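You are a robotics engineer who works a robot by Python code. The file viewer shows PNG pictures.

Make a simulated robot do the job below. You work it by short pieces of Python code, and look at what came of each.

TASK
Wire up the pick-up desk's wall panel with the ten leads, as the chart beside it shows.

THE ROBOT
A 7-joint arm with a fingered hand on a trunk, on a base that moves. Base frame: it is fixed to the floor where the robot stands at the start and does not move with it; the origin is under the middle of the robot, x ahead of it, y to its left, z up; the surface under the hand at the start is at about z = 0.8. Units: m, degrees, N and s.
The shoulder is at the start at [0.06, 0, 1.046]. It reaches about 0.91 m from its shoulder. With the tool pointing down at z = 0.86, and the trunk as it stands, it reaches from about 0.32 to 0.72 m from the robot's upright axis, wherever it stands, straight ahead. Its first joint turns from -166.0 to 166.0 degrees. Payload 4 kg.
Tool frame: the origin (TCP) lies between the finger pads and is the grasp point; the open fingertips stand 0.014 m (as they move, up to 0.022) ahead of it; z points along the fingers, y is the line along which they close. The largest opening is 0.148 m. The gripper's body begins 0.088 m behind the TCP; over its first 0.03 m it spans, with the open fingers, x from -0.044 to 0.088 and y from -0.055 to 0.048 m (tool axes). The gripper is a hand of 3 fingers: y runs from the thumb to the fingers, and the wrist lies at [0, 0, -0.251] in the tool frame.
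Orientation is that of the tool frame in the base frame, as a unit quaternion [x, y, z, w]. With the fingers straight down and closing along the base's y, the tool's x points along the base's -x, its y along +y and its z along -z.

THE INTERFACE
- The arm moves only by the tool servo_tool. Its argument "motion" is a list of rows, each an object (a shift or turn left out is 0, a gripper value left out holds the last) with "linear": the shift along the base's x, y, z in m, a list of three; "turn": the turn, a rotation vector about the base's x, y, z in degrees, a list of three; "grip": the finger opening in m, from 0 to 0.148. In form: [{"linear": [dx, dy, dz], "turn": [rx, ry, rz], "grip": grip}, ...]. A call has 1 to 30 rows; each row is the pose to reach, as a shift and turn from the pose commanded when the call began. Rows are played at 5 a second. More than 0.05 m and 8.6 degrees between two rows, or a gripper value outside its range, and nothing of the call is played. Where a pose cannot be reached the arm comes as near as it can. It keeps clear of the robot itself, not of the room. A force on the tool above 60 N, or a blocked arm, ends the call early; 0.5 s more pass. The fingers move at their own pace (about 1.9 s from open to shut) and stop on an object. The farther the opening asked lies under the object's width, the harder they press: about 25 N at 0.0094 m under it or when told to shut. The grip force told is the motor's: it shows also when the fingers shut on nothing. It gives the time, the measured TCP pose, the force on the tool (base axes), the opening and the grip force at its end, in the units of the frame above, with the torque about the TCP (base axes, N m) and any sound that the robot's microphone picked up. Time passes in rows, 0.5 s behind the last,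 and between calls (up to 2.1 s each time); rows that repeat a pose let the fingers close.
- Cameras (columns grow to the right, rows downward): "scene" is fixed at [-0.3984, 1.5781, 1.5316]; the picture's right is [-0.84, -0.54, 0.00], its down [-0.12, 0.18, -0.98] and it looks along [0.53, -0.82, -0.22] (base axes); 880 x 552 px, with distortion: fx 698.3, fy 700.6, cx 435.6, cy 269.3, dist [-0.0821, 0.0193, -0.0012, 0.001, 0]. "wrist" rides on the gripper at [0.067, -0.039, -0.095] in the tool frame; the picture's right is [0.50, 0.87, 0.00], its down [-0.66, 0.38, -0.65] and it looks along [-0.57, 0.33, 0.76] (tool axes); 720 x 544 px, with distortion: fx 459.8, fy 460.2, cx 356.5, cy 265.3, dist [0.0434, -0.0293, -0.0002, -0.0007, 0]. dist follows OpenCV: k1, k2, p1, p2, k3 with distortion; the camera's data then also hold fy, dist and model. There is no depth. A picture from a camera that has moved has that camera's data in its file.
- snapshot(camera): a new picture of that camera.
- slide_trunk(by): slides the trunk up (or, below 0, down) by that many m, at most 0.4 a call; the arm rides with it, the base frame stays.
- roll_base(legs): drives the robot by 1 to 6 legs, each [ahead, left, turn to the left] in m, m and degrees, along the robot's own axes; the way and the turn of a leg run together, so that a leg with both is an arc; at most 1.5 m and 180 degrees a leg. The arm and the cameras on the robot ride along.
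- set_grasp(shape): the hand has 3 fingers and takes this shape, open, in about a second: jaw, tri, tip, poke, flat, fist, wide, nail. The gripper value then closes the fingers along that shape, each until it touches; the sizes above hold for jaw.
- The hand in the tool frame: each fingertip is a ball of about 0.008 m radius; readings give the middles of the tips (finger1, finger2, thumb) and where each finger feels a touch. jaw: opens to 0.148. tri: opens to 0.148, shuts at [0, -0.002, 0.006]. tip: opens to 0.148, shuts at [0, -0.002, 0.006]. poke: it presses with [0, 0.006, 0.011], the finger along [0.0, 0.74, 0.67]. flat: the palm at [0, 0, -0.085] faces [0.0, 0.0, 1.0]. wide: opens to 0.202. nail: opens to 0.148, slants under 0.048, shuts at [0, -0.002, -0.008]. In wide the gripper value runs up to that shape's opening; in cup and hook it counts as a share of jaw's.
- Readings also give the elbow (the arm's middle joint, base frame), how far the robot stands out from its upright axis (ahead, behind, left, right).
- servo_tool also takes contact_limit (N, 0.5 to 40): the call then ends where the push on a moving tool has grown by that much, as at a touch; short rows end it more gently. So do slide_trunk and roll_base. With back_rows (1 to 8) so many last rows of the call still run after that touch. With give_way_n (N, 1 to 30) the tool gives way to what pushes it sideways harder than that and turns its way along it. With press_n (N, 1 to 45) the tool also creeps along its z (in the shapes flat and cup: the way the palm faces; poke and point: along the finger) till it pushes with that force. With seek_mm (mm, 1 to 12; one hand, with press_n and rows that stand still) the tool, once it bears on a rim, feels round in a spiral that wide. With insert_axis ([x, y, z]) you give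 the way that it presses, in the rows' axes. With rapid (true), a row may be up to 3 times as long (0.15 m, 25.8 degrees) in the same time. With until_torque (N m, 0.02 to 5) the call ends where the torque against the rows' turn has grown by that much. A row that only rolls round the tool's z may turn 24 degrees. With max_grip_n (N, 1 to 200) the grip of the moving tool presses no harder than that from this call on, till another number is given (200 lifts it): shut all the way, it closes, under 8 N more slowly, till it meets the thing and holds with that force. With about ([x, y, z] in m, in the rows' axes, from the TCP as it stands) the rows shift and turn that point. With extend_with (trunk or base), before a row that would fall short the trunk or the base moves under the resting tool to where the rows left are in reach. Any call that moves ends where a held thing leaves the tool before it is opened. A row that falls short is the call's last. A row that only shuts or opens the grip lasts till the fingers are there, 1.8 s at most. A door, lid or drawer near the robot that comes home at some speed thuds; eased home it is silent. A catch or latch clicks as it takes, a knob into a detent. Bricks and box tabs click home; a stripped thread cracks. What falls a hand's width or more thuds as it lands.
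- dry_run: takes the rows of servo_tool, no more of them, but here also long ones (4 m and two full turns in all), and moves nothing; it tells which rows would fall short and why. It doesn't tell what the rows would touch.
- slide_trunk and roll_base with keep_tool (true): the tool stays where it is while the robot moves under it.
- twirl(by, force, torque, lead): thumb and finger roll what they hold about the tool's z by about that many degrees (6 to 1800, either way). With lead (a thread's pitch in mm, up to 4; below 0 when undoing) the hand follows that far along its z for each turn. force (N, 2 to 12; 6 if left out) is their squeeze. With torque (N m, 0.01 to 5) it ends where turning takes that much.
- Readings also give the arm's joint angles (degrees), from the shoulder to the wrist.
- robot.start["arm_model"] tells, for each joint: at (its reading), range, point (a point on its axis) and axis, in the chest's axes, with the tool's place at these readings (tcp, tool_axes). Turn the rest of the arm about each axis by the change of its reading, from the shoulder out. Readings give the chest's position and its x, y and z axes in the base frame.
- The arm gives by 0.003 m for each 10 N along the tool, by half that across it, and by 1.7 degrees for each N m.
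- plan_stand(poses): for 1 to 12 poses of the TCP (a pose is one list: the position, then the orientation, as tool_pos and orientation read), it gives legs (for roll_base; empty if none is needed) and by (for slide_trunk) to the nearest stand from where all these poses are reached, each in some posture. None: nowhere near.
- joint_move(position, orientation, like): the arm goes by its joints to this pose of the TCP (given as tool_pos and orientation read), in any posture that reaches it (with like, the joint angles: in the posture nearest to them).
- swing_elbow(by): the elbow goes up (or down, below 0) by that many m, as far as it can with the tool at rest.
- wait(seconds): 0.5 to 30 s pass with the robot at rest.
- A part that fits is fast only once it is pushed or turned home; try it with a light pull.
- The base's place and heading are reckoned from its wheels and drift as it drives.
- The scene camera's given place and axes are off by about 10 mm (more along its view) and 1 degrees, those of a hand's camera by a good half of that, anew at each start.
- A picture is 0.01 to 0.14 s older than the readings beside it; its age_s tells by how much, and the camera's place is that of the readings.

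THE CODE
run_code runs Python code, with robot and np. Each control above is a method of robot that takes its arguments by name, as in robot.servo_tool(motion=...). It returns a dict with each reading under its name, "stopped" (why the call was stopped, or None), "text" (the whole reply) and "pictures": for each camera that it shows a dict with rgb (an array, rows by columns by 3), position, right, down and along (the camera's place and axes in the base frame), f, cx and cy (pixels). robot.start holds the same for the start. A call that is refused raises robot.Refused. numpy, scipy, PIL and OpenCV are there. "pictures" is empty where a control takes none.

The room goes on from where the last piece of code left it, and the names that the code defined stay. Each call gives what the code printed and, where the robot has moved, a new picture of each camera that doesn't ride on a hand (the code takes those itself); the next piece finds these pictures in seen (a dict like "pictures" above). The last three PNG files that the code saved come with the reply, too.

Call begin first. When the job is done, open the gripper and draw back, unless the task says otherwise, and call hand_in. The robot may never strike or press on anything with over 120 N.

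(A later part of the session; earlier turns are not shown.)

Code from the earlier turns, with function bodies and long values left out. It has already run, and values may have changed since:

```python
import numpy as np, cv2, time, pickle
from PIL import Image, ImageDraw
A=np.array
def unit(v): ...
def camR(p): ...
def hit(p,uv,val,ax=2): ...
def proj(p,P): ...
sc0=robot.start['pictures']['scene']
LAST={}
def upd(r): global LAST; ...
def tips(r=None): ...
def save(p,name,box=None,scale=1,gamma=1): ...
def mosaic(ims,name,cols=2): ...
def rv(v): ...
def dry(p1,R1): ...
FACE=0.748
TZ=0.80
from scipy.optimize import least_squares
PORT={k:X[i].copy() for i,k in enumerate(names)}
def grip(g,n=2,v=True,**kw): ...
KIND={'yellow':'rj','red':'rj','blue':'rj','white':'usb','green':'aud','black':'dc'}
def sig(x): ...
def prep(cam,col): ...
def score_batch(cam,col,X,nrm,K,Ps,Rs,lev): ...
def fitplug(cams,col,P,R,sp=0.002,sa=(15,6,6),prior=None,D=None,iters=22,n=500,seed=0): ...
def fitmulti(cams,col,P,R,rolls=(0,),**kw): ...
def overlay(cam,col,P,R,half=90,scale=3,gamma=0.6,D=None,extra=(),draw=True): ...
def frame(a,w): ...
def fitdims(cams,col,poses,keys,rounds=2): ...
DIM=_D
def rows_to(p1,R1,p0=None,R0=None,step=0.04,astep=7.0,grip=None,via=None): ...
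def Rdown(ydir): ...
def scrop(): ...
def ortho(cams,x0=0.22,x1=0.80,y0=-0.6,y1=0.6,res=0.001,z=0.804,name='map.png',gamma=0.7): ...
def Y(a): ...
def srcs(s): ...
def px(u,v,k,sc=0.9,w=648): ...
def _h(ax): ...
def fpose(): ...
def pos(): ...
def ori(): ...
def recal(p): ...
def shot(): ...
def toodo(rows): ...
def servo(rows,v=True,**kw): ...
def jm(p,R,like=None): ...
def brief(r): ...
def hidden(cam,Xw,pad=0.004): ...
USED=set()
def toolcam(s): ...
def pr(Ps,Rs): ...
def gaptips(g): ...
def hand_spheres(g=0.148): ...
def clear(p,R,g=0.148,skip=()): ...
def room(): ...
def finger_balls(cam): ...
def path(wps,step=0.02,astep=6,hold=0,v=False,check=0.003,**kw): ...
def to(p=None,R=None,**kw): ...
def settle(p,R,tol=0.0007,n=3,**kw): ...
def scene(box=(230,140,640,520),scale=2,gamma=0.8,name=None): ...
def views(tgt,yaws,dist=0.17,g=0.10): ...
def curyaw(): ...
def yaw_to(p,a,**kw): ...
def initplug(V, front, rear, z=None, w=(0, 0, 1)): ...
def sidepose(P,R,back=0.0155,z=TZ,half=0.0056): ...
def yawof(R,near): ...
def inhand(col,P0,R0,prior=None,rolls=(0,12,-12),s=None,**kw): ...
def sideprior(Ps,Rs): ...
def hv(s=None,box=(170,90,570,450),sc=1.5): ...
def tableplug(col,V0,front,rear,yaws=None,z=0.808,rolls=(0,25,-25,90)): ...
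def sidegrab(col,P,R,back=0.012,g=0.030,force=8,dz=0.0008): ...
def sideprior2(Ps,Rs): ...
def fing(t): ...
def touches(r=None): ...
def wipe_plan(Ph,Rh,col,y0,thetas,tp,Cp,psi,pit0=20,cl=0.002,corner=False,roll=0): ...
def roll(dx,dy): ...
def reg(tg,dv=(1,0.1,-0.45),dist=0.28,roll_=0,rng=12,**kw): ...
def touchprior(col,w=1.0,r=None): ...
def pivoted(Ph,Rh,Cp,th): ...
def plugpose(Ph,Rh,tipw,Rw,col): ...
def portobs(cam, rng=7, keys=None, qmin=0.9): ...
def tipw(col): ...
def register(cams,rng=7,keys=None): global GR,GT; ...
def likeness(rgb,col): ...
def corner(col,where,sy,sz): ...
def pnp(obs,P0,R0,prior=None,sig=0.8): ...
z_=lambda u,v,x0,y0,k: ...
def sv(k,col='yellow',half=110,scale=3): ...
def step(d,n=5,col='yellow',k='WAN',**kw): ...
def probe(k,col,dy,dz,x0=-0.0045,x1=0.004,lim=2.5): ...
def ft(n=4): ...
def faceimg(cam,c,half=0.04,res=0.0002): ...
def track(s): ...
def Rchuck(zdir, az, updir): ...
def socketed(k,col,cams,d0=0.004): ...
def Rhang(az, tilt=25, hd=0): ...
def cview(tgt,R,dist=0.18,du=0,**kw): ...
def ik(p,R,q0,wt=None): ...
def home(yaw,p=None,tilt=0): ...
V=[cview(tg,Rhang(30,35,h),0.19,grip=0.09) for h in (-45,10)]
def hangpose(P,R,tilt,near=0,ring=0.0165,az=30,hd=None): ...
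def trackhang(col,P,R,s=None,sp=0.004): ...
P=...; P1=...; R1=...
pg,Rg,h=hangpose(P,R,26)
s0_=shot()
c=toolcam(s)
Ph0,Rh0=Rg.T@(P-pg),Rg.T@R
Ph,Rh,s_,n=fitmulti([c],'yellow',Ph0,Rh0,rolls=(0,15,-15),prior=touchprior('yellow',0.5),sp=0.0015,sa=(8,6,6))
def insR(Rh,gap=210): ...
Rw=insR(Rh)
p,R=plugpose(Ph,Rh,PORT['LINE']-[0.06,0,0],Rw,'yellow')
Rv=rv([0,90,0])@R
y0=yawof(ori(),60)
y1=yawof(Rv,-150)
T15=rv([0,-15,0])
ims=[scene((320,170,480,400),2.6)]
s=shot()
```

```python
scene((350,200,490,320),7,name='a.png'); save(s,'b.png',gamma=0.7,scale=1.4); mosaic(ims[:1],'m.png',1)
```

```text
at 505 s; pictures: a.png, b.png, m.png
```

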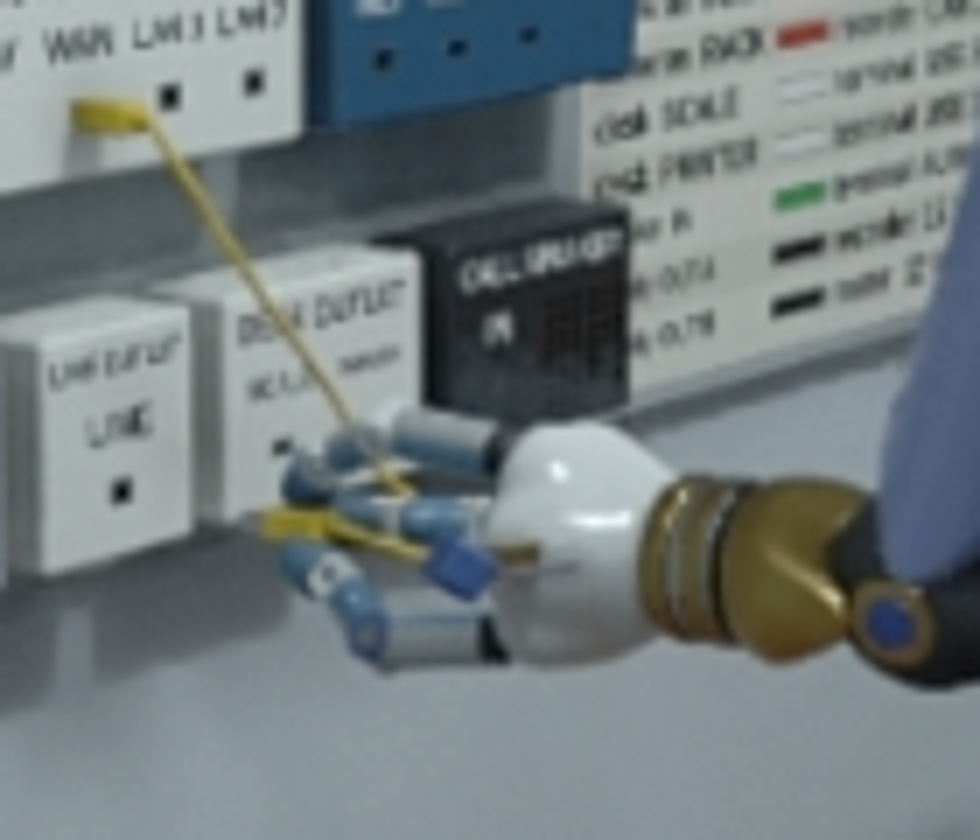

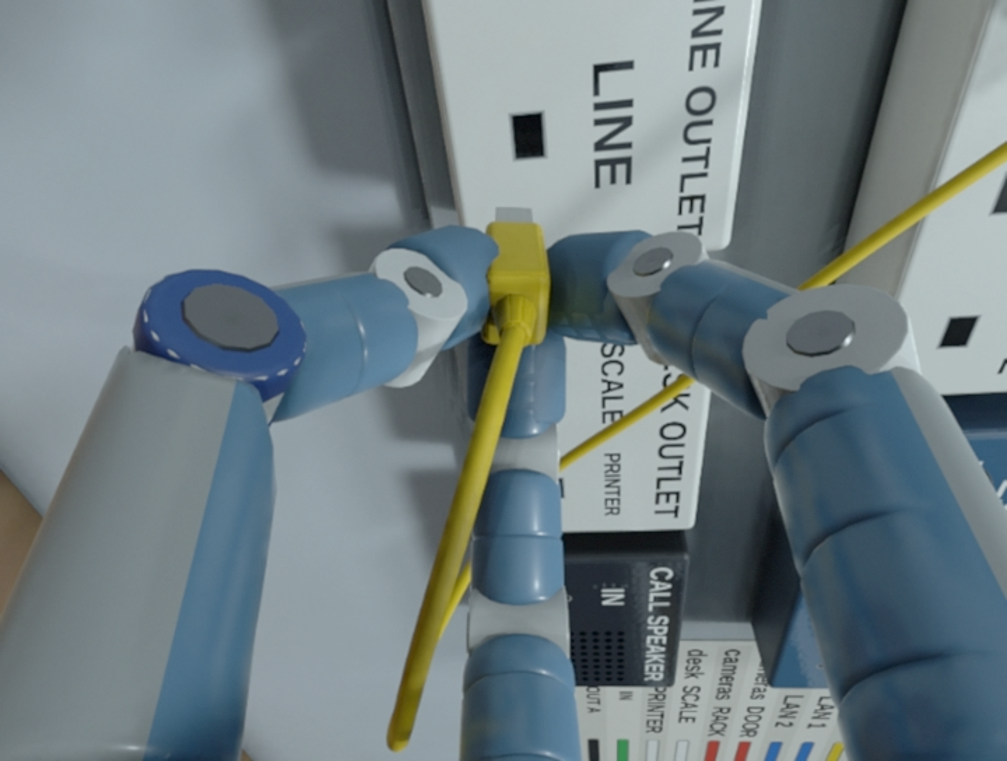

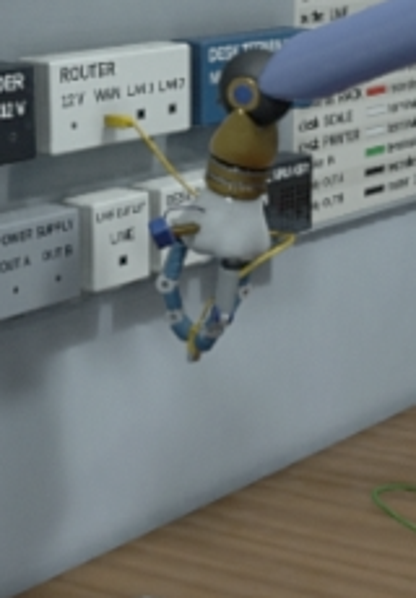

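```python
def refit(col,Ph,Rh,s=None,w=0.5,sp=0.0012,sa=(5,4,4),rolls=(0,8,-8)):
    s=s or shot(); c=toolcam(s)
    P1,R1,s_,n=fitmulti([c],col,Ph,Rh,rolls=rolls,prior=touchprior(col,w),sp=sp,sa=sa); print('in hand',P1,R1[:,0].round(3),R1[:,1].round(3),round(s_/n,2)); return P1,R1,c
register([s],6,keys=['LINE','LAN1','LAN2'])
Ph,Rh,c=refit('yellow',Ph,Rh,s); ims=[overlay(c,'yellow',Ph,Rh,half=80,scale=3.6)]
Rw=insR(Rh); p,R=plugpose(Ph,Rh,PORT['LINE']-[0.005,0,0],Rw,'yellow'); to(p-[0.01,0,0],R,step=0.012); to(p,R,step=0.005,hold=1); print((tipw('yellow')-PORT['LINE'])*1000)
ims.append(sv('LINE',half=90,scale=3.2))
r=servo([{'linear':[0.001*k,0,0]} for k in range(1,14)],contact_limit=3); print('tip-port',(tipw('yellow')-PORT['LINE'])*1000)
ims.append(sv('LINE',half=90,scale=3.2)); mosaic(ims,'m.png',3)
```

```text
register FAILED
in hand [ 0.0023 -0.0026  0.0211] [-0.094  0.016  0.995] [ 0.91  -0.403  0.092] 0.53
[-4.9691 -0.2287 -0.7503]
t=510 pos=[0.7166 0.1563 1.1343] F=[-0.7, -0.6, 0.5] gap=0.0089 gf=9.7 STOPPED: stopped in row 11: the force on the tool changed by as much as was asked touch:[[.0062,.002,.0053],[-.0004,.0007,.0039],[.0009,-.0088,.0054]]
tip-port [ 3.3207  0.6445 -1.72  ]
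at 510 s; pictures: scene, m.png
```

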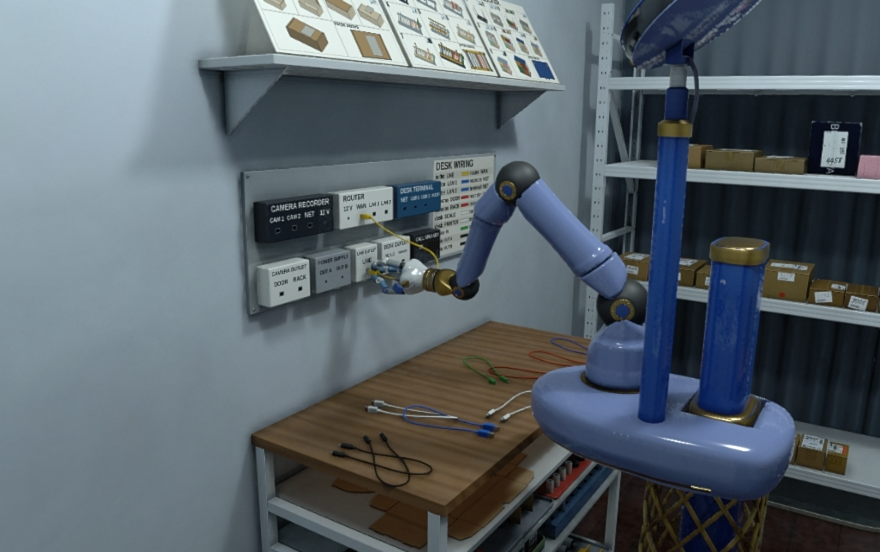

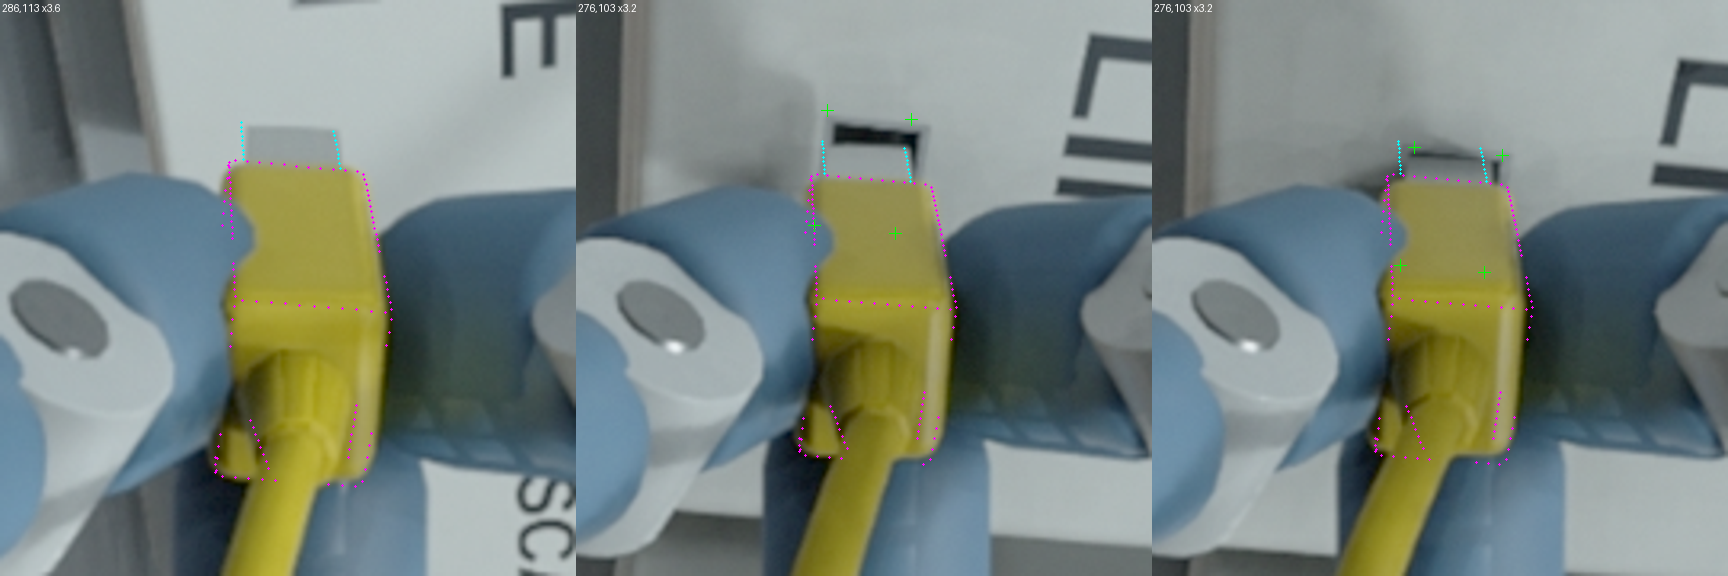

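```python
def pushhome(k,col,fmax=20,n=24,dx=0.0012,lat=0.00025,v=True):
    snapd=False; log=[]; F=np.zeros(3); after=0
    for i in range(n):
        l=np.clip(np.where(abs(F[1:])>0.8,F[1:],0)*lat,-0.0006,0.0006)
        r=servo([{'linear':[dx,l[0],l[1]]}]*3,v=False); F=A(r['mean force']); t=(tipw(col)-PORT[k])*1000
        h=[l for l in r['text'].split('\n') if l.startswith('heard')]
        log.append('%.1f:%.0f(%.1f,%.1f)%s'%(t[0],-F[0],F[1],F[2],' '+h[0] if h else ''))
        if h and ('snap' in h[0] or 'click' in h[0]): snapd=True
        if snapd:
            after+=1
            if F[0]<-8 or after>3: break
        if F[0]<-fmax or r['stopped'] or t[0]>DIM[KIND[col]]['T']*1000+6: break
    print(' | '.join(log)); print(brief(LAST)); return snapd
grip(0,n=1,max_grip_n=20,v=False)
ok=pushhome('LINE','yellow'); sv('LINE',half=90,scale=3.2).save('a.png')
```

```text
3.7:2(-0.7,0.4) | 3.3:4(-0.4,0.6) | 3.7:6(-1.6,-0.3) | 4.4:8(-1.2,0.5) | 4.9:9(-1.6,0.4) | 6.6:8(-0.8,0.3) | 8.3:8(-1.3,0.9) | 8.5:8(-0.4,0.7) | 9.4:11(-0.7,0.3) | 10.1:11(-1.1,0.7) | 10.5:13(-1.1,0.3) | 10.8:15(-1.5,1.3) | 11.1:16(-1.1,0.5) | 13.6:13(-0.6,1.2) | 15.6:12(-0.6,0.9) heard: snap
t=521 pos=[0.7289 0.1525 1.1362] F=[-12.27, -0.61, 0.87] gap=0.0102 gf=21.0 touch:[[.0059,.0017,.0044],[-.0008,.0015,.0034],[.0013,-.0085,.0047]] | heard: snap
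at 521 s; pictures: scene, a.png
```

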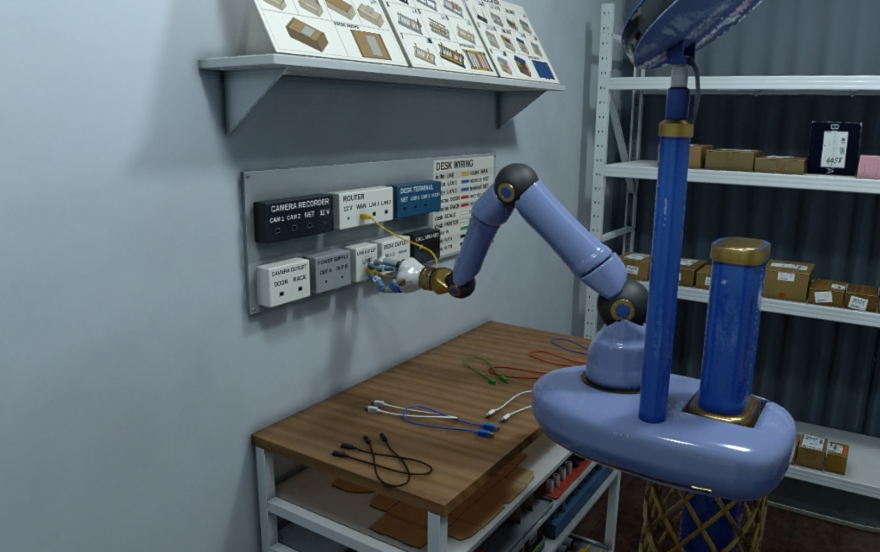

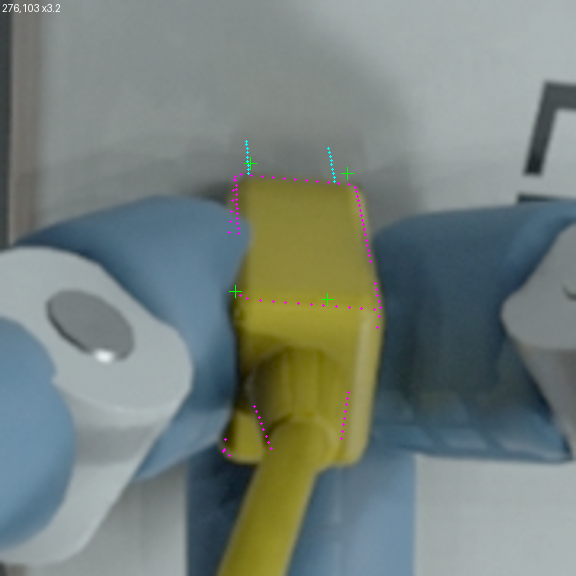

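```python
def pulltest(f=3.0):
    x0=pos()[0]; F=A(LAST.get('mean force',LAST['contact_force'])); log=[]
    for i in range(10):
        d=-0.0025 if F[0]<-7 else -0.0013
        r=servo([{'linear':[d,0,0]}]*3,v=False); F=A(r['mean force']); log.append('%.1f:%.1f'%((pos()[0]-x0)*1000,F[0])+(' HEARD' if 'heard' in r['text'] else ''))
        if F[0]>f or pos()[0]-x0<-0.004: break
    print('pull',' | '.join(log)); servo([{'linear':[0.0013,0,0]}],v=False)
pulltest()
grip(0.034); r=to(pos()+[-0.04,0,0],step=0.005,contact_limit=2.5,v=True); ims=[save(shot(),None,gamma=0.7)]
r=to(pos()+[-0.05,0,0],step=0.005,contact_limit=2.5,v=True); ims.append(save(shot(),None,gamma=0.7)); mosaic(ims,'m.png',2)
```

```text
pull 0.5:-7.3 | 0.1:-3.2 | -0.2:0.9 | -0.2:3.0
t=527 pos=[0.7283 0.1541 1.1354] F=[0.2, -0.61, 0.48] gap=0.0341 gf=0.1
t=529 pos=[0.6877 0.1533 1.136 ] F=[-0.4, 0.2, 0.5] gap=0.0341 gf=0.0
t=532 pos=[0.6388 0.1547 1.1366] F=[0.7, 1.0, -0.2] gap=0.0341 gf=0.1
at 532 s; pictures: scene, m.png
```

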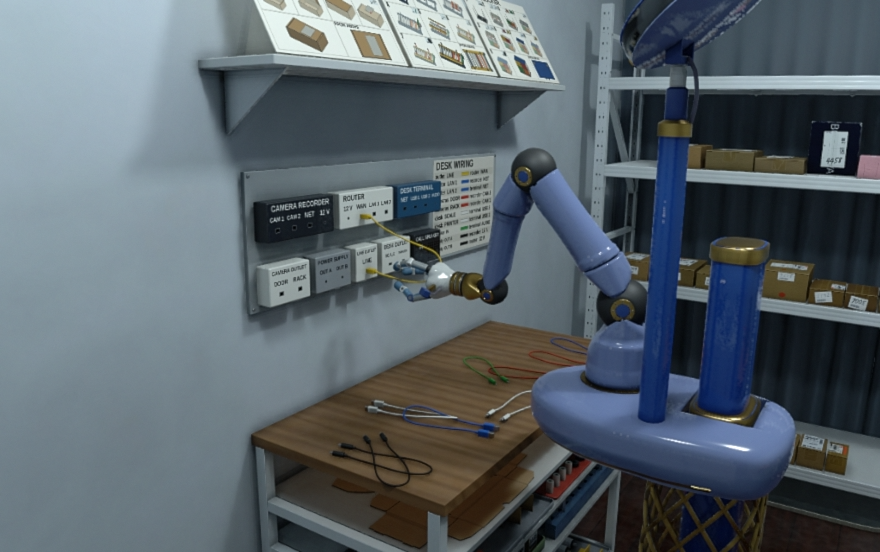

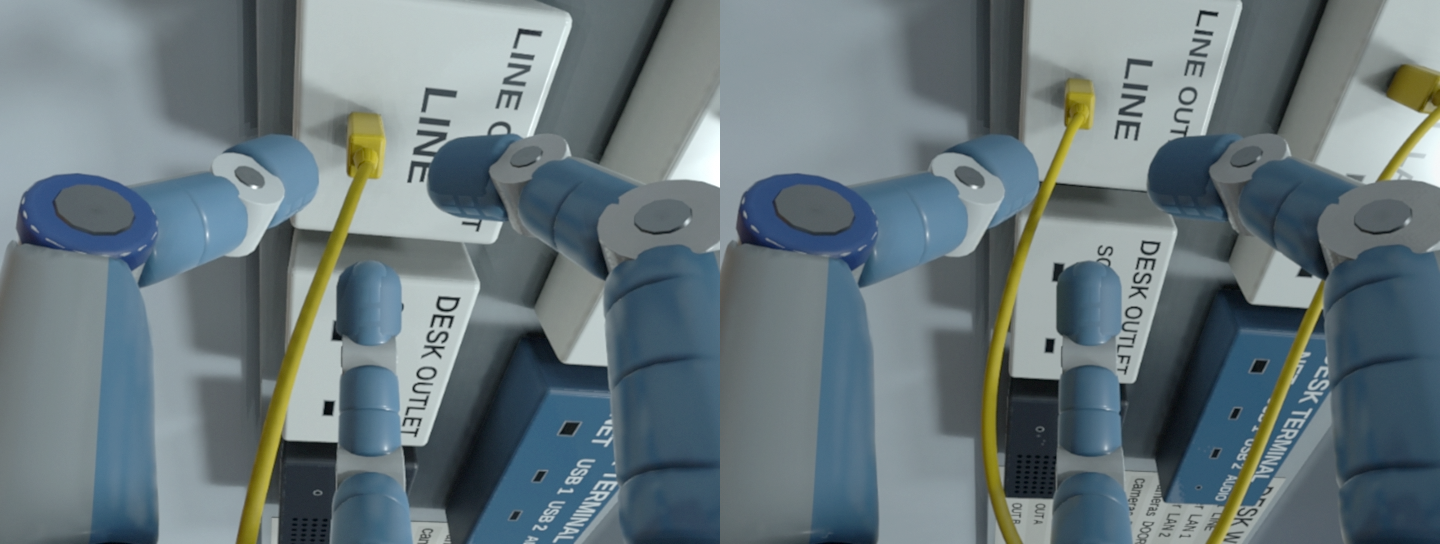

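```python
USED.add('LINE')
r=to(pos()+[-0.06,0,0],step=0.005,contact_limit=2.5,v=True); ims=[save(shot(),None,gamma=0.7)]
r=to(pos()+[-0.06,0,0.01],step=0.005,contact_limit=2.5,v=True); upd(robot.wait(seconds=3)); ims.append(save(shot(),None,gamma=0.7)); mosaic(ims,'m.png',2)
```

```text
t=535 pos=[0.5778 0.1538 1.1366] F=[0.0, -0.4, 0.1] gap=0.0341 gf=0.0
would fall short: row 3, 4, 5, 6, 7, 8, 9, 10, 11, 12, 13 (row 3: joint 4 at its end (1 is at the shoulder); short by 0.005 m and 0.0 degrees; the last pose is in reach with the trunk moved by -0.2 m; with extend_with the robot looks for a place from which the rows are in reach)
Traceback (most recent call last):
  File "code82", line 3, in <module>
    r=to(pos()+[-0.06,0,0.01],step=0.005,contact_limit=2.5,v=True); upd(robot.wait(seconds=3)); ims.append(save(shot(),None,gamma=0.7)); mosaic(ims,'m.png',2)
RuntimeError: dry fail at 0/13
at 535 s; pictures: scene
```

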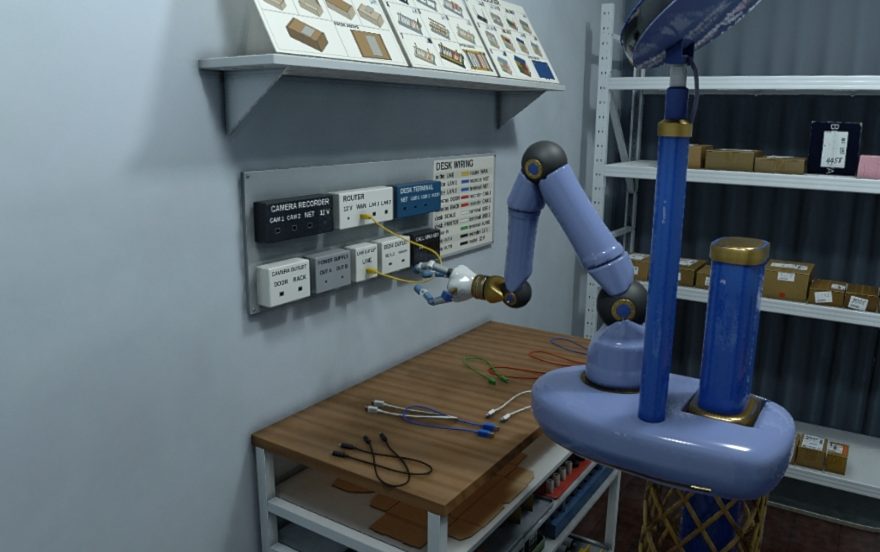

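```python
s1=shot()
to([0.50,0.16,1.12],rv([0,35,0])@ori(),step=0.01,astep=4,contact_limit=2.5,v=True); upd(robot.wait(seconds=3)); s2=shot()
mosaic([save(s1,None,gamma=0.7),scene((330,190,510,326),4)],'m.png',2)
def calscene():
    sc=dict(sc0); 
    pts={'DOOR':(258,770),'RACK':(351,744),'OUTA':(480,708),'OUTB':(561,685),'LINE':(687,651),'SCALE':(801,619),'PRINTER':(866,602),'CAM1':(237,453),'CAM2':(322,439),'CNET':(399,426),'R12':(592,391),'WAN':(657,380),'LAN1':(721,369),'LAN2':(781,358),'TNET':(874,343),'USB1':(927,334),'USB2':(978,325)}
    O=[(PORT[k],A(uv)/5+[229.5,139.5]) for k,uv in pts.items()]
    O+=[(A([0.503,0.0403,0.81]),A([300+672/4-.5,310+328/4-.5])),(A([0.52,0.0785,0.81]),A([300+619/4-.5,310+344/4-.5]))]
    R0=camR(sc0)
    def mk(x):
        R=rv(x[3:])@R0; c=dict(sc0); c.update(position=sc0['position']+x[:3]/1000,right=R[:,0],down=R[:,1],along=R[:,2]); return c
    s=least_squares(lambda x:np.r_[np.concatenate([(proj(mk(x),X)-uv)/(0.3 if i<17 else 0.8) for i,(X,uv) in enumerate(O)]),x[:3]/12,x[3:]/1.0],np.zeros(6)); print(s.x,abs(s.fun).max()); return mk(s.x)
SCN=calscene()
print([hit(SCN,uv,0.8).round(3) for uv in [(252,436),(444,505),(491,321),(634,347)]])
```

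```text
would fall short: row 2, 3, 4, 5, 6, 7, 8, 9 (row 2: joint 4 at its end (1 is at the shoulder); short by 0.009 m and 3.0 degrees; the last pose is in reach with the trunk moved by -0.05 m; with extend_with the robot looks for a place from which the rows are in reach)
Traceback (most recent call last):
  File "code83", line 2, in <module>
    to([0.50,0.16,1.12],rv([0,35,0])@ori(),step=0.01,astep=4,contact_limit=2.5,v=True); upd(robot.wait(seconds=3)); s2=shot()
    ~~^^^^^^^^^^^^^^^^^^^^^^^^^^^^^^^^^^^^^^^^^^^^^^^^^^^^^^^^^^^^^^^^^^^^^^^^^^^^^^^^
RuntimeError: dry fail at 0/9
at 535 s; pictures: scene
```

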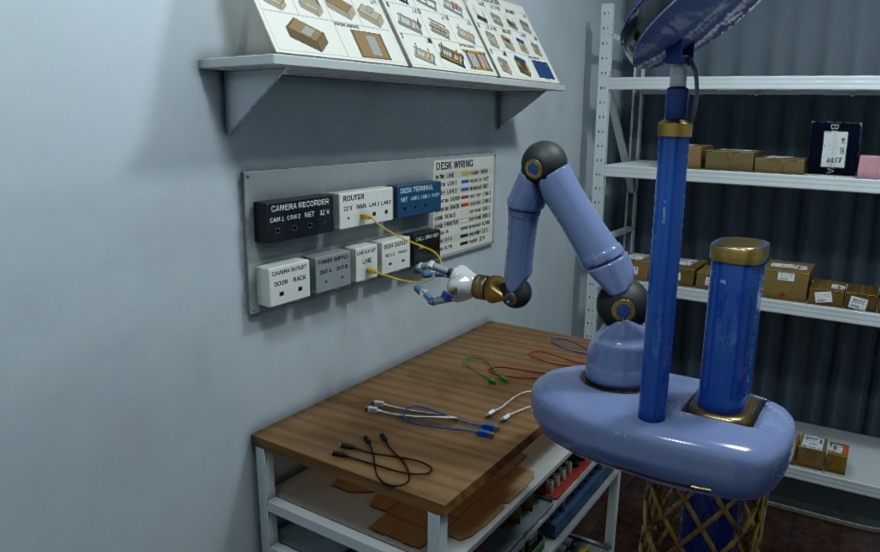

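```python
def aboutwrist(pitch,dw=(0,0,0),**kw):
    p,R=fpose(); w=p-0.251*R[:,2]; wps=[]
    for k in range(1,5):
        Rk=rv([0,pitch*k/4,0])@R; wps.append((w+A(dw)*k/4+0.251*Rk[:,2],Rk))
    return path(wps,**kw)
aboutwrist(45,(0.01,0,0.12),step=0.01,astep=4,contact_limit=2.5,v=True); upd(robot.wait(seconds=3))
mosaic([save(s1,None,gamma=0.7),scene((330,190,510,326),4)],'m.png',2)
def calscene():
    pts={'DOOR':(258,770),'RACK':(351,744),'OUTA':(480,708),'OUTB':(561,685),'LINE':(687,651),'SCALE':(801,619),'PRINTER':(866,602),'CAM1':(237,453),'CAM2':(322,439),'CNET':(399,426),'R12':(592,391),'WAN':(657,380),'LAN1':(721,369),'LAN2':(781,358),'TNET':(874,343),'USB1':(927,334),'USB2':(978,325)}
    O=[(PORT[k],A(uv)/5+[229.5,139.5]) for k,uv in pts.items()]
    O+=[(A([0.503,0.0403,0.81]),A([300+672/4-.5,310+328/4-.5])),(A([0.52,0.0785,0.81]),A([300+619/4-.5,310+344/4-.5]))]
    R0=camR(sc0)
    def mk(x):
        R=rv(x[3:])@R0; c=dict(sc0); c.update(position=sc0['position']+x[:3]/1000,right=R[:,0],down=R[:,1],along=R[:,2]); return c
    s=least_squares(lambda x:np.r_[np.concatenate([(proj(mk(x),X)-uv)/(0.3 if i<17 else 0.8) for i,(X,uv) in enumerate(O)]),x[:3]/12,x[3:]/1.0],np.zeros(6)); print(s.x,abs(s.fun).max()); return mk(s.x)
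SCN=calscene()
print([hit(SCN,uv,0.8).round(3) for uv in [(252,436),(444,505),(491,321),(634,347)]])
```

```text
t=539 pos=[0.5186 0.1542 1.0788] F=[0.7, 0.2, 0.7] gap=0.0341 gf=0.2
[ 13.0008 -20.237   -0.4718  -0.55     0.2874   0.4373] 1.6864159773791216
[array([0.791, 0.543, 0.8  ]), array([0.261, 0.536, 0.8  ]), array([ 0.791, -0.608,  0.8  ]), array([ 0.259, -0.615,  0.8  ])]
at 542 s; pictures: scene, m.png
```

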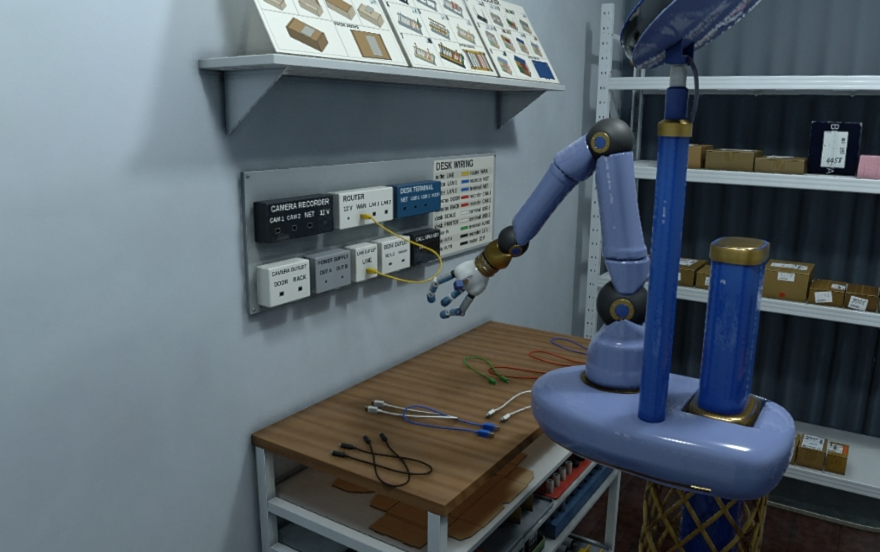

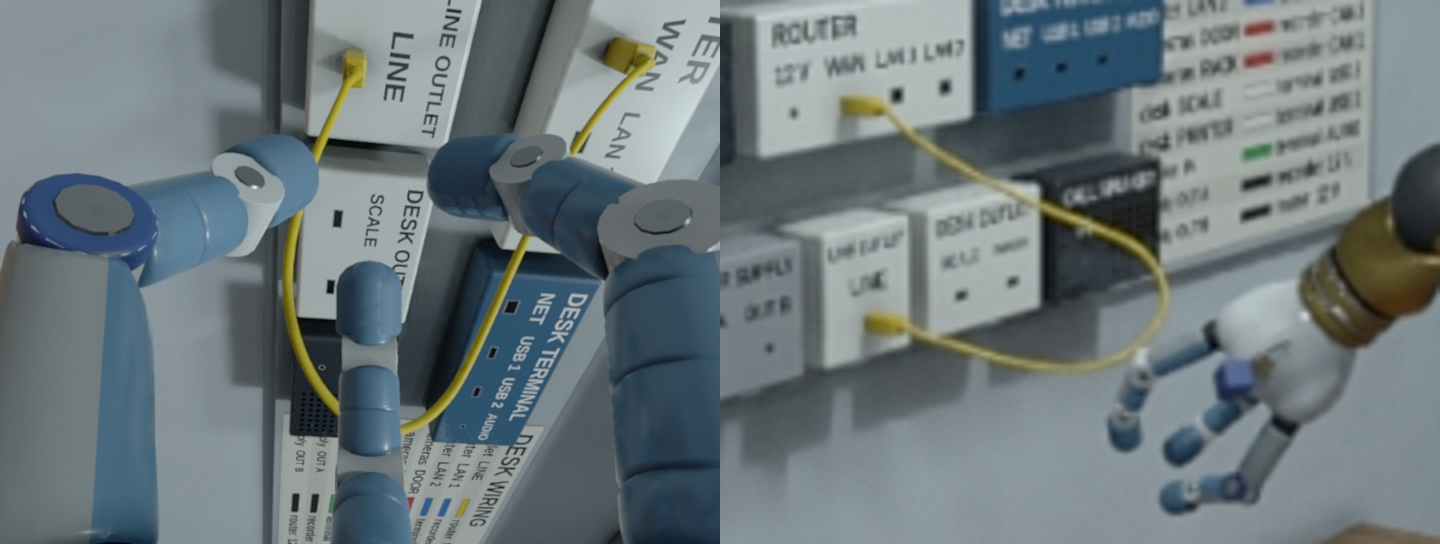

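```python
def room(): return {'table':([0.261,-0.615,0.77],[0.8,0.54,TZ]),'wall':([0.791,-3,0],[2,3,3]),'up':([FACE,-0.194,1.254],[0.9,0.51,1.343]),'low':([FACE,-0.194,1.110],[0.9,0.51,1.198]),'shelf':([0.6,-0.78,1.60],[0.9,0.75,1.9]),'br1':([0.62,0.50,1.48],[0.9,0.62,1.62]),'br2':([0.62,-0.72,1.48],[0.9,-0.55,1.62])}
to([0.44,0.14,1.05],ori(),step=0.03)
roll(0.0,-0.20); home(30,p=[0.45,-0.12,1.12],tilt=30)
s=reg([0.748,-0.07,1.21],dv=(1,0.15,-0.2),dist=0.27,grip=0.13,step=0.03,astep=8); ims=[save(s,None,gamma=0.7)]
path([([0.48,-0.1,1.1],Y(0))],step=0.03,astep=8)
V=views([0.37,0.125,0.808],[0,90],dist=0.18,g=0.11); ims+=[save(v,None,gamma=0.7) for v in V]; mosaic(ims,'m.png',3)
```

```text
would fall short: row 2, 3 (row 2: joint 4 at its end (1 is at the shoulder); short by 0.018 m and 0.0 degrees; the last pose is in reach with the trunk moved by -0.1 m; with extend_with the robot looks for a place from which the rows are in reach)
Traceback (most recent call last):
  File "code85", line 2, in <module>
    to([0.44,0.14,1.05],ori(),step=0.03)
    ~~^^^^^^^^^^^^^^^^^^^^^^^^^^^^^^^^^^
RuntimeError: dry fail at 0/3
at 542 s; pictures: scene
```

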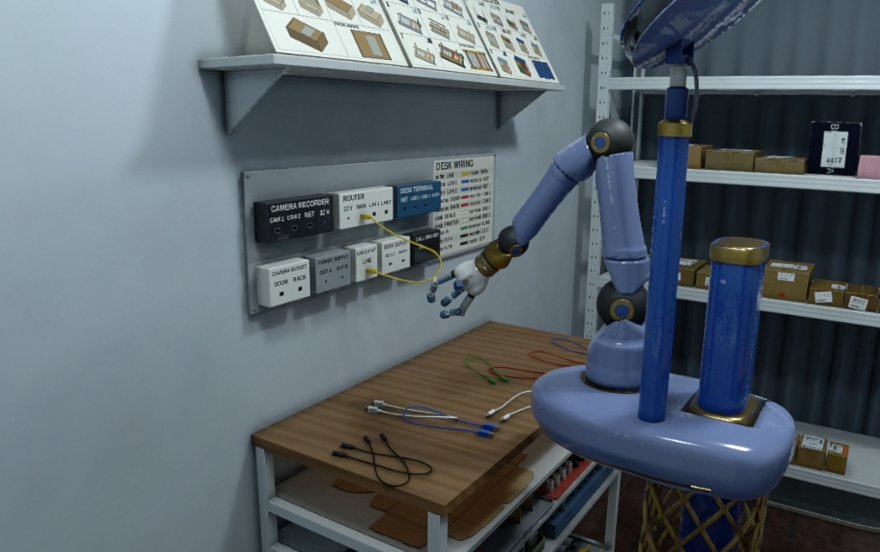

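```python
aboutwrist(45,(0.08,0,0.05),step=0.03,astep=8)
roll(0.0,-0.20); home(30,p=[0.47,-0.12,1.12],tilt=20)
s=reg([0.748,-0.07,1.21],dv=(1,0.15,-0.2),dist=0.27,grip=0.13,step=0.03,astep=8); ims=[save(s,None,gamma=0.7)]
path([([0.48,-0.1,1.1],Y(0))],step=0.03,astep=8)
V=views([0.37,0.125,0.808],[0,90],dist=0.18,g=0.11); ims+=[save(v,None,gamma=0.7) for v in V]; mosaic(ims,'m.png',3)
```

```text
t=546 pos=[ 0.4217 -0.0471  1.0525] F=[-0.8, -0.3, 0.7] gap=0.0341 gf=0.1 base [-0.001 -0.042  1.149]
t=551 pos=[ 0.47   -0.1195  1.1197] F=[-0.2, 0.2, -0.4] gap=0.0341 gf=0.0 [0.1, -0.3, -12.6, 120.2, 6.6, 40.8, -137.4]
register ['TNET', 'USB2', 'SCALE', 'PRINTER', 'IN', 'AUDIO'] [ 0.27  0.54  0.49 -0.04] max res 0.2
at 561 s; pictures: scene
```

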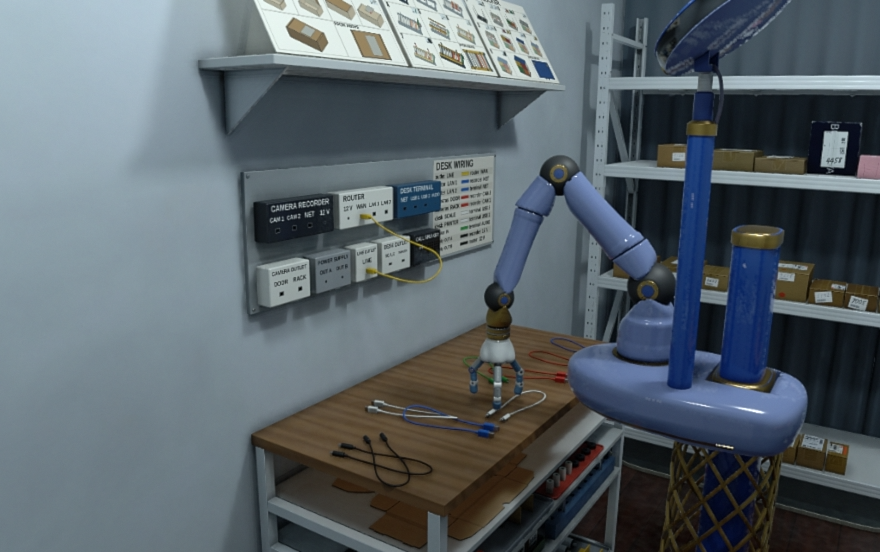

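```python
_mos=mosaic
def mosaic(ims,name='m.png',cols=2):
    _mos(ims,name,cols); im=Image.open(name); k=min(1,1900/im.width,1900/im.height)
    if k<1: im.resize((int(im.width*k),int(im.height*k)),Image.LANCZOS).save(name)
WH=[]
for x in (0.390,0.348):
    P,R,s_,n=fitmulti(V,'white',A([x,0.130,0.808]),frame([0,1,0],[0,0,1]),rolls=(0,20,-20),sp=0.003); print(P,R[:,0],R[:,1],s_/n); WH.append((P,R))
D,WH=fitdims(V,'white',WH,['L','W','N'],rounds=1)
mosaic([overlay(c,'white',P,R,half=70,scale=3.3) for P,R in WH for c in V],'m.png',4); ims[0].save('a.png')
```

```text
[0.39   0.1341 0.8088] [ 0.044  0.999 -0.001] [-0.6299  0.0285  0.7762] 0.5659767580363961
[0.3475 0.1341 0.8074] [ 0.0291  0.9994 -0.0205] [-0.2446  0.027   0.9693] 0.441392109767051
{'L': 0.02375, 'W': 0.01525, 'N': 0.00875, 'T': 0.0105, 'tw': 0.012, 'tn': 0.0045, 'ch': 0.0012, 'rnd': 0.0}
at 561 s; pictures: m.png, a.png
```

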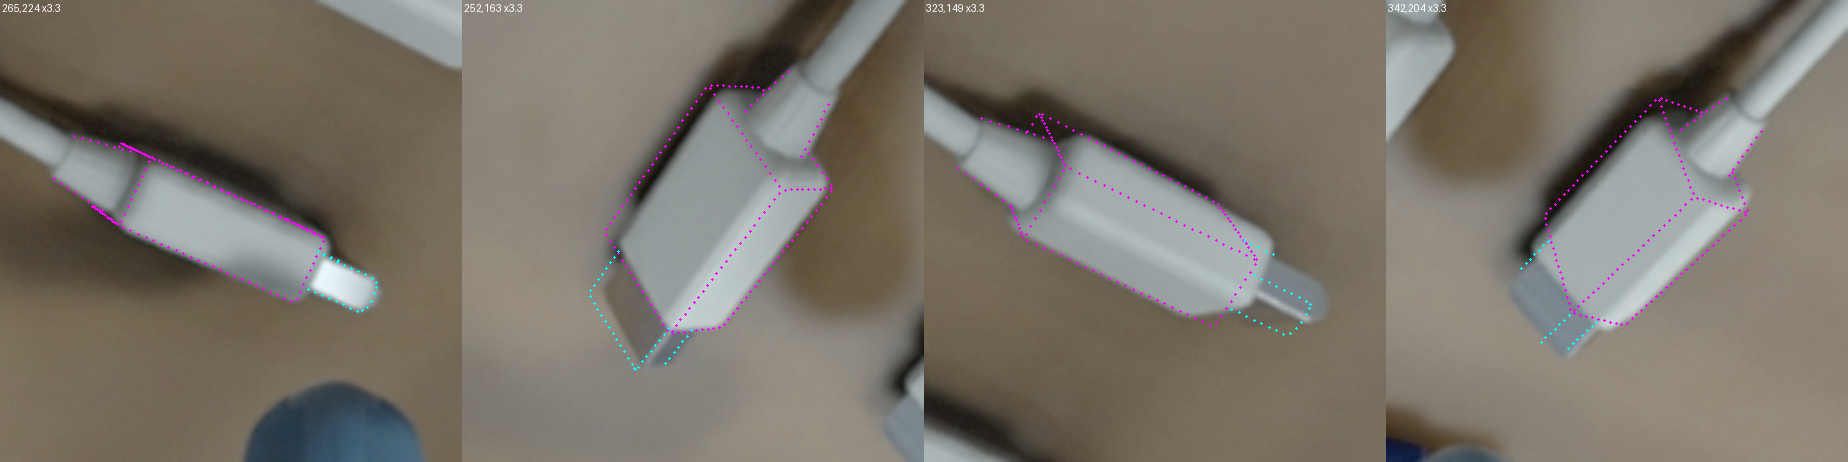

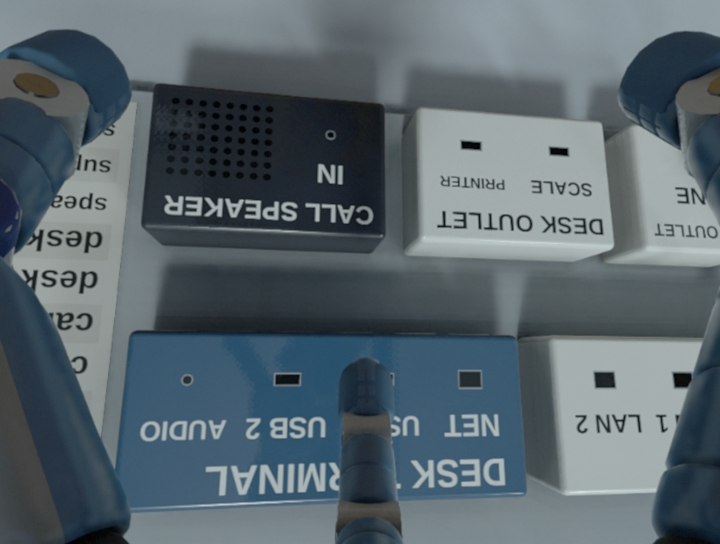

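```python
DIM['usb'].update(L=0.024,W=0.0152,N=0.0087,T=0.0105)
def azv(az): return A([np.cos(np.radians(az)),np.sin(np.radians(az)),0])
def lowpose(P,R,az,tilt=60,g=0.028,ring=0.017,rc=0.013,roll=0):
    a=unit([R[0,0],R[1,0],0]); t=np.radians(tilt); Rg=rv(a*roll)@Rchuck(a*np.sin(t)+A([0,0,-np.cos(t)]),az,[0,0,1]); e=azv(az)
    c=P-ring*R[:,0]; c[2]=TZ+0.009
    pc=c-Rg@(-e*rc/2+[0,0,0.0055])           # closed pose
    po=pc+[0,0,(g/2+0.008-rc)/2*np.sin(t)]   # open pose, tips at the same height
    return po,pc,Rg
P,R=WH[0]
for az in (270,30):
    po,pc,Rg=lowpose(P,R,az); print(az,po,pc,clear(po,Rg,0.028),dry(po+[0,0,0.05],Rg).split('\n')[0])
    for q7 in(-120,0,120):
        q,e=ik(po,Rg,[0,40,0,120,60,40,q7]); print('   ',q.round(0),round(e,1))
print(LAST['joint angles'])
```

```text
270 [0.3891 0.1156 0.8213] [0.3891 0.1156 0.8174] (-0.0003, 'table', 0) every row is in reach
    [ 11.  63.   1. 122.  84.  59.  -5.] 0.0
    [ 11.  63.   1. 122.  84.  59.  -5.] 0.0
    [ 11.  63.   1. 122.  84.  59.  -5.] 0.0
30 [0.3891 0.1156 0.8213] [0.3891 0.1156 0.8174] (-0.0003, 'table', 7) every row is in reach
    [  11.   63.    1.  122.   84.   59. -125.] 0.0
    [  11.   63.    1.  122.   84.   59. -125.] 0.0
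    [ 62.  89.  51. 122. 162. -19. 135.] 0.0
[-7.6, 37.2, 16.4, 126.9, -29.9, 19.6, -131.7]
at 561 s; pictures: scene
```

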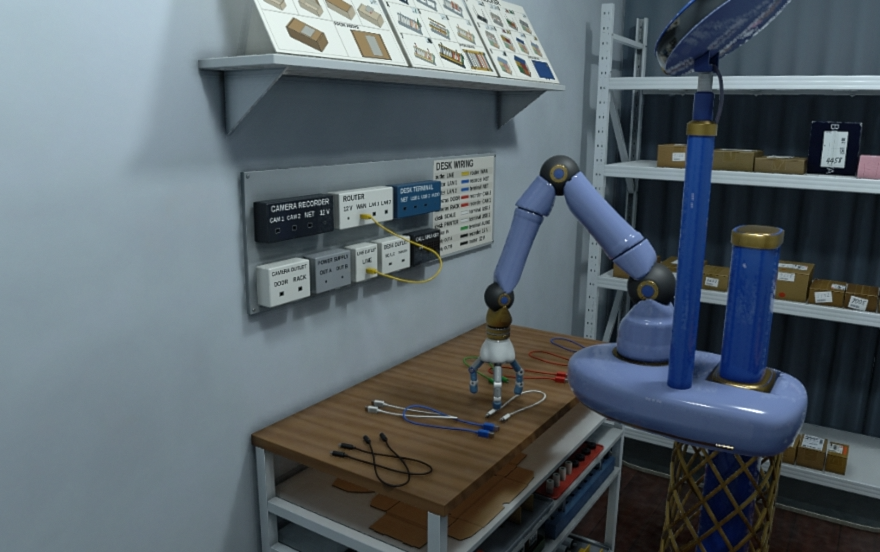

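```python
az=270; po,pc,Rg=lowpose(P,R,az)
to(pos()+[0.03,0,0.1],step=0.03,grip=0.028)
q,e=ik(po+[0.02,0,0.14],Rg,[0,50,0,120,80,50,0]); jm(po+[0.02,0,0.14],Rg,q)
to(po+[0,0,0.012],Rg,step=0.02,hold=1,grip=0.028); print(settle(po+[0,0,0.010],Rg,n=2))
s=shot(); ims=[overlay(s,'white',P,R,half=130,scale=2.3)]
r=to(po-[0,0,0.004],Rg,step=0.0015,check=None,contact_limit=1.8,v=True); print(po-pos(),LAST['joint angles'])
s=shot(); ims.append(overlay(s,'white',P,R,half=130,scale=2.3)); ims.append(scene((460,330,600,450),5)); mosaic(ims,cols=3)
```

```text
t=565 pos=[0.4094 0.1163 0.9611] F=[-0.6, 0.6, 0.5] gap=0.0277 gf=0.0 [10.0, 37.7, 0.8, 128.9, 75.1, 62.0, 15.5]
[-0.0005  0.      0.0005]
t=570 pos=[0.3887 0.1154 0.8212] F=[0.2, -0.1, 1.2] gap=0.0275 gf=0.0 STOPPED: stopped in row 9: the force on the tool changed by as much as was asked touch:[[.022,.0174,.011],[-.0217,.018,.0112],-]
[0.0005 0.0002 0.0001] [12.5, 62.6, 2.5, 122.3, 83.4, 57.0, -5.0]
at 570 s; pictures: scene, m.png
```

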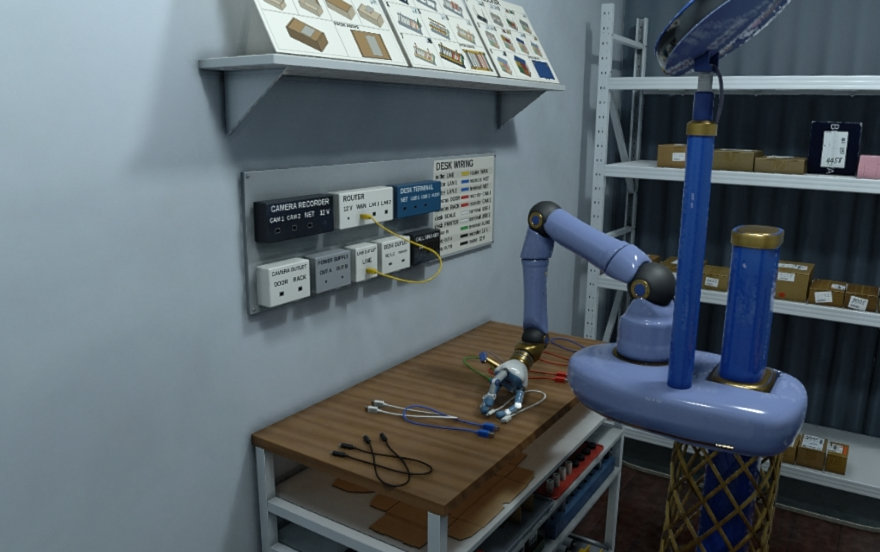

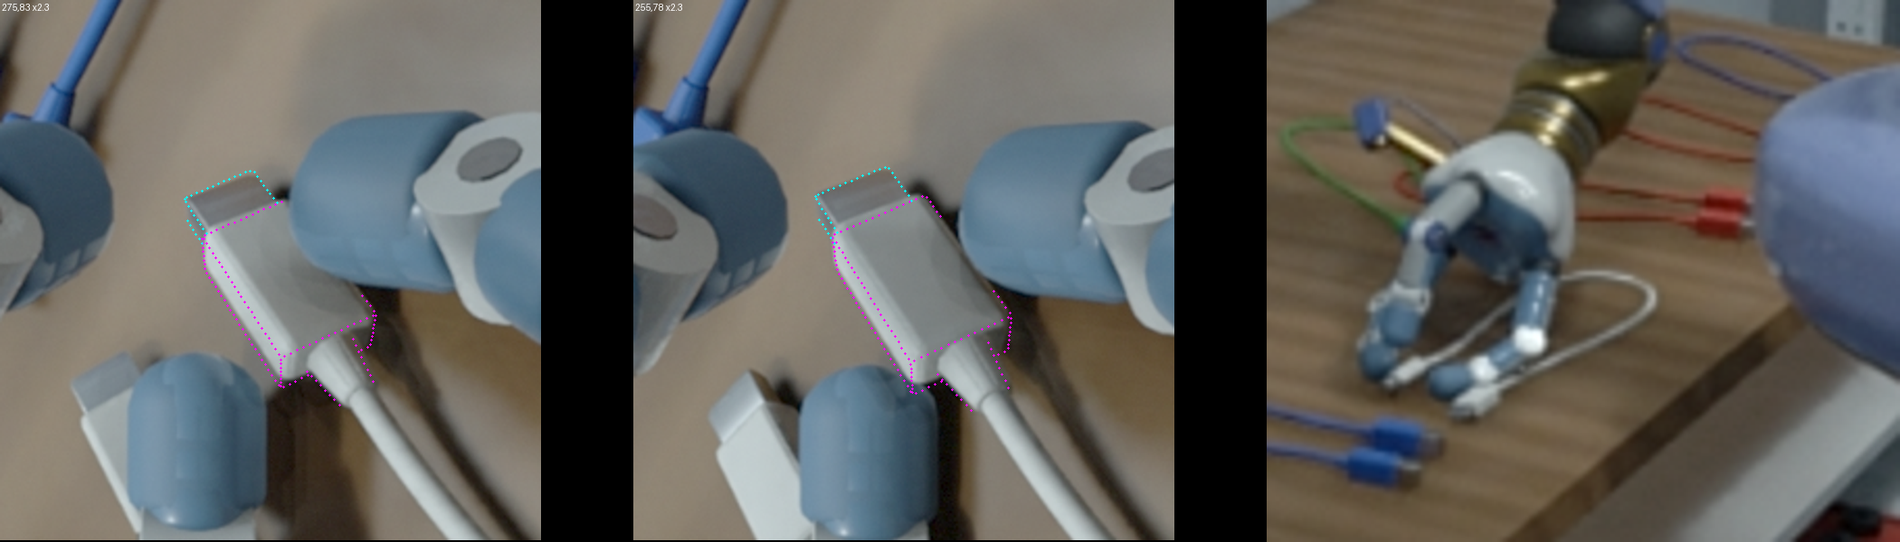

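```python
def lowclose(g0=0.028,tilt=60,force=10,gend=0.010):
    gs=list(np.arange(g0-0.0045,gend-1e-4,-0.0045)); rows=[]
    for g in gs:
        dz=-(g0-g)/4*np.sin(np.radians(tilt)); rows+=[{'linear':[0,0,dz],'grip':float(g)}]*2
    r=servo(rows,max_grip_n=force); print(tips().round(4).tolist()); return r
lowclose(); s1=shot()
grip(0,n=3); print(tips().round(4).tolist()); s2=shot()
to(pos()+[0,0,0.03],step=0.005,hold=4,check=None,v=True); print(tips().round(4).tolist()); s3=shot()
mosaic([hv(s,(230,80,520,370),2.1) for s in (s1,s2,s3)],cols=3)
```

```text
t=573 pos=[0.3891 0.1151 0.8175] F=[-0.1, 0.4, 0.8] gap=0.0132 gf=9.4 touch:[[.0039,.0055,.0035],[-.0048,.0041,.0037],[-.0001,-.0036,.0062]]
[[0.0104, 0.0036, 0.0042], [-0.011, 0.004, 0.0035], [0.0001, -0.0086, 0.0028]]
t=574 pos=[0.389  0.1151 0.8175] F=[-0.11, -0.01, 0.01] gap=0.0127 gf=9.8 touch:[[.0038,.0054,.0033],[-.0051,.0045,.0038],[.0006,-.0031,.0063]]
[[0.0104, 0.0036, 0.0042], [-0.0096, 0.0039, 0.0039], [0.0001, -0.0086, 0.0028]]
t=576 pos=[0.3892 0.1153 0.8477] F=[-0.02, -0.34, -0.1] gap=0.0126 gf=9.9 touch:[[.0043,.0053,.0036],[-.0053,.0053,.0039],[-.0002,-.0014,.0053]]
[[0.01, 0.0053, 0.0039], [-0.011, 0.0048, 0.0043], [0.0001, -0.0086, 0.0028]]
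at 576 s; pictures: scene, m.png
```

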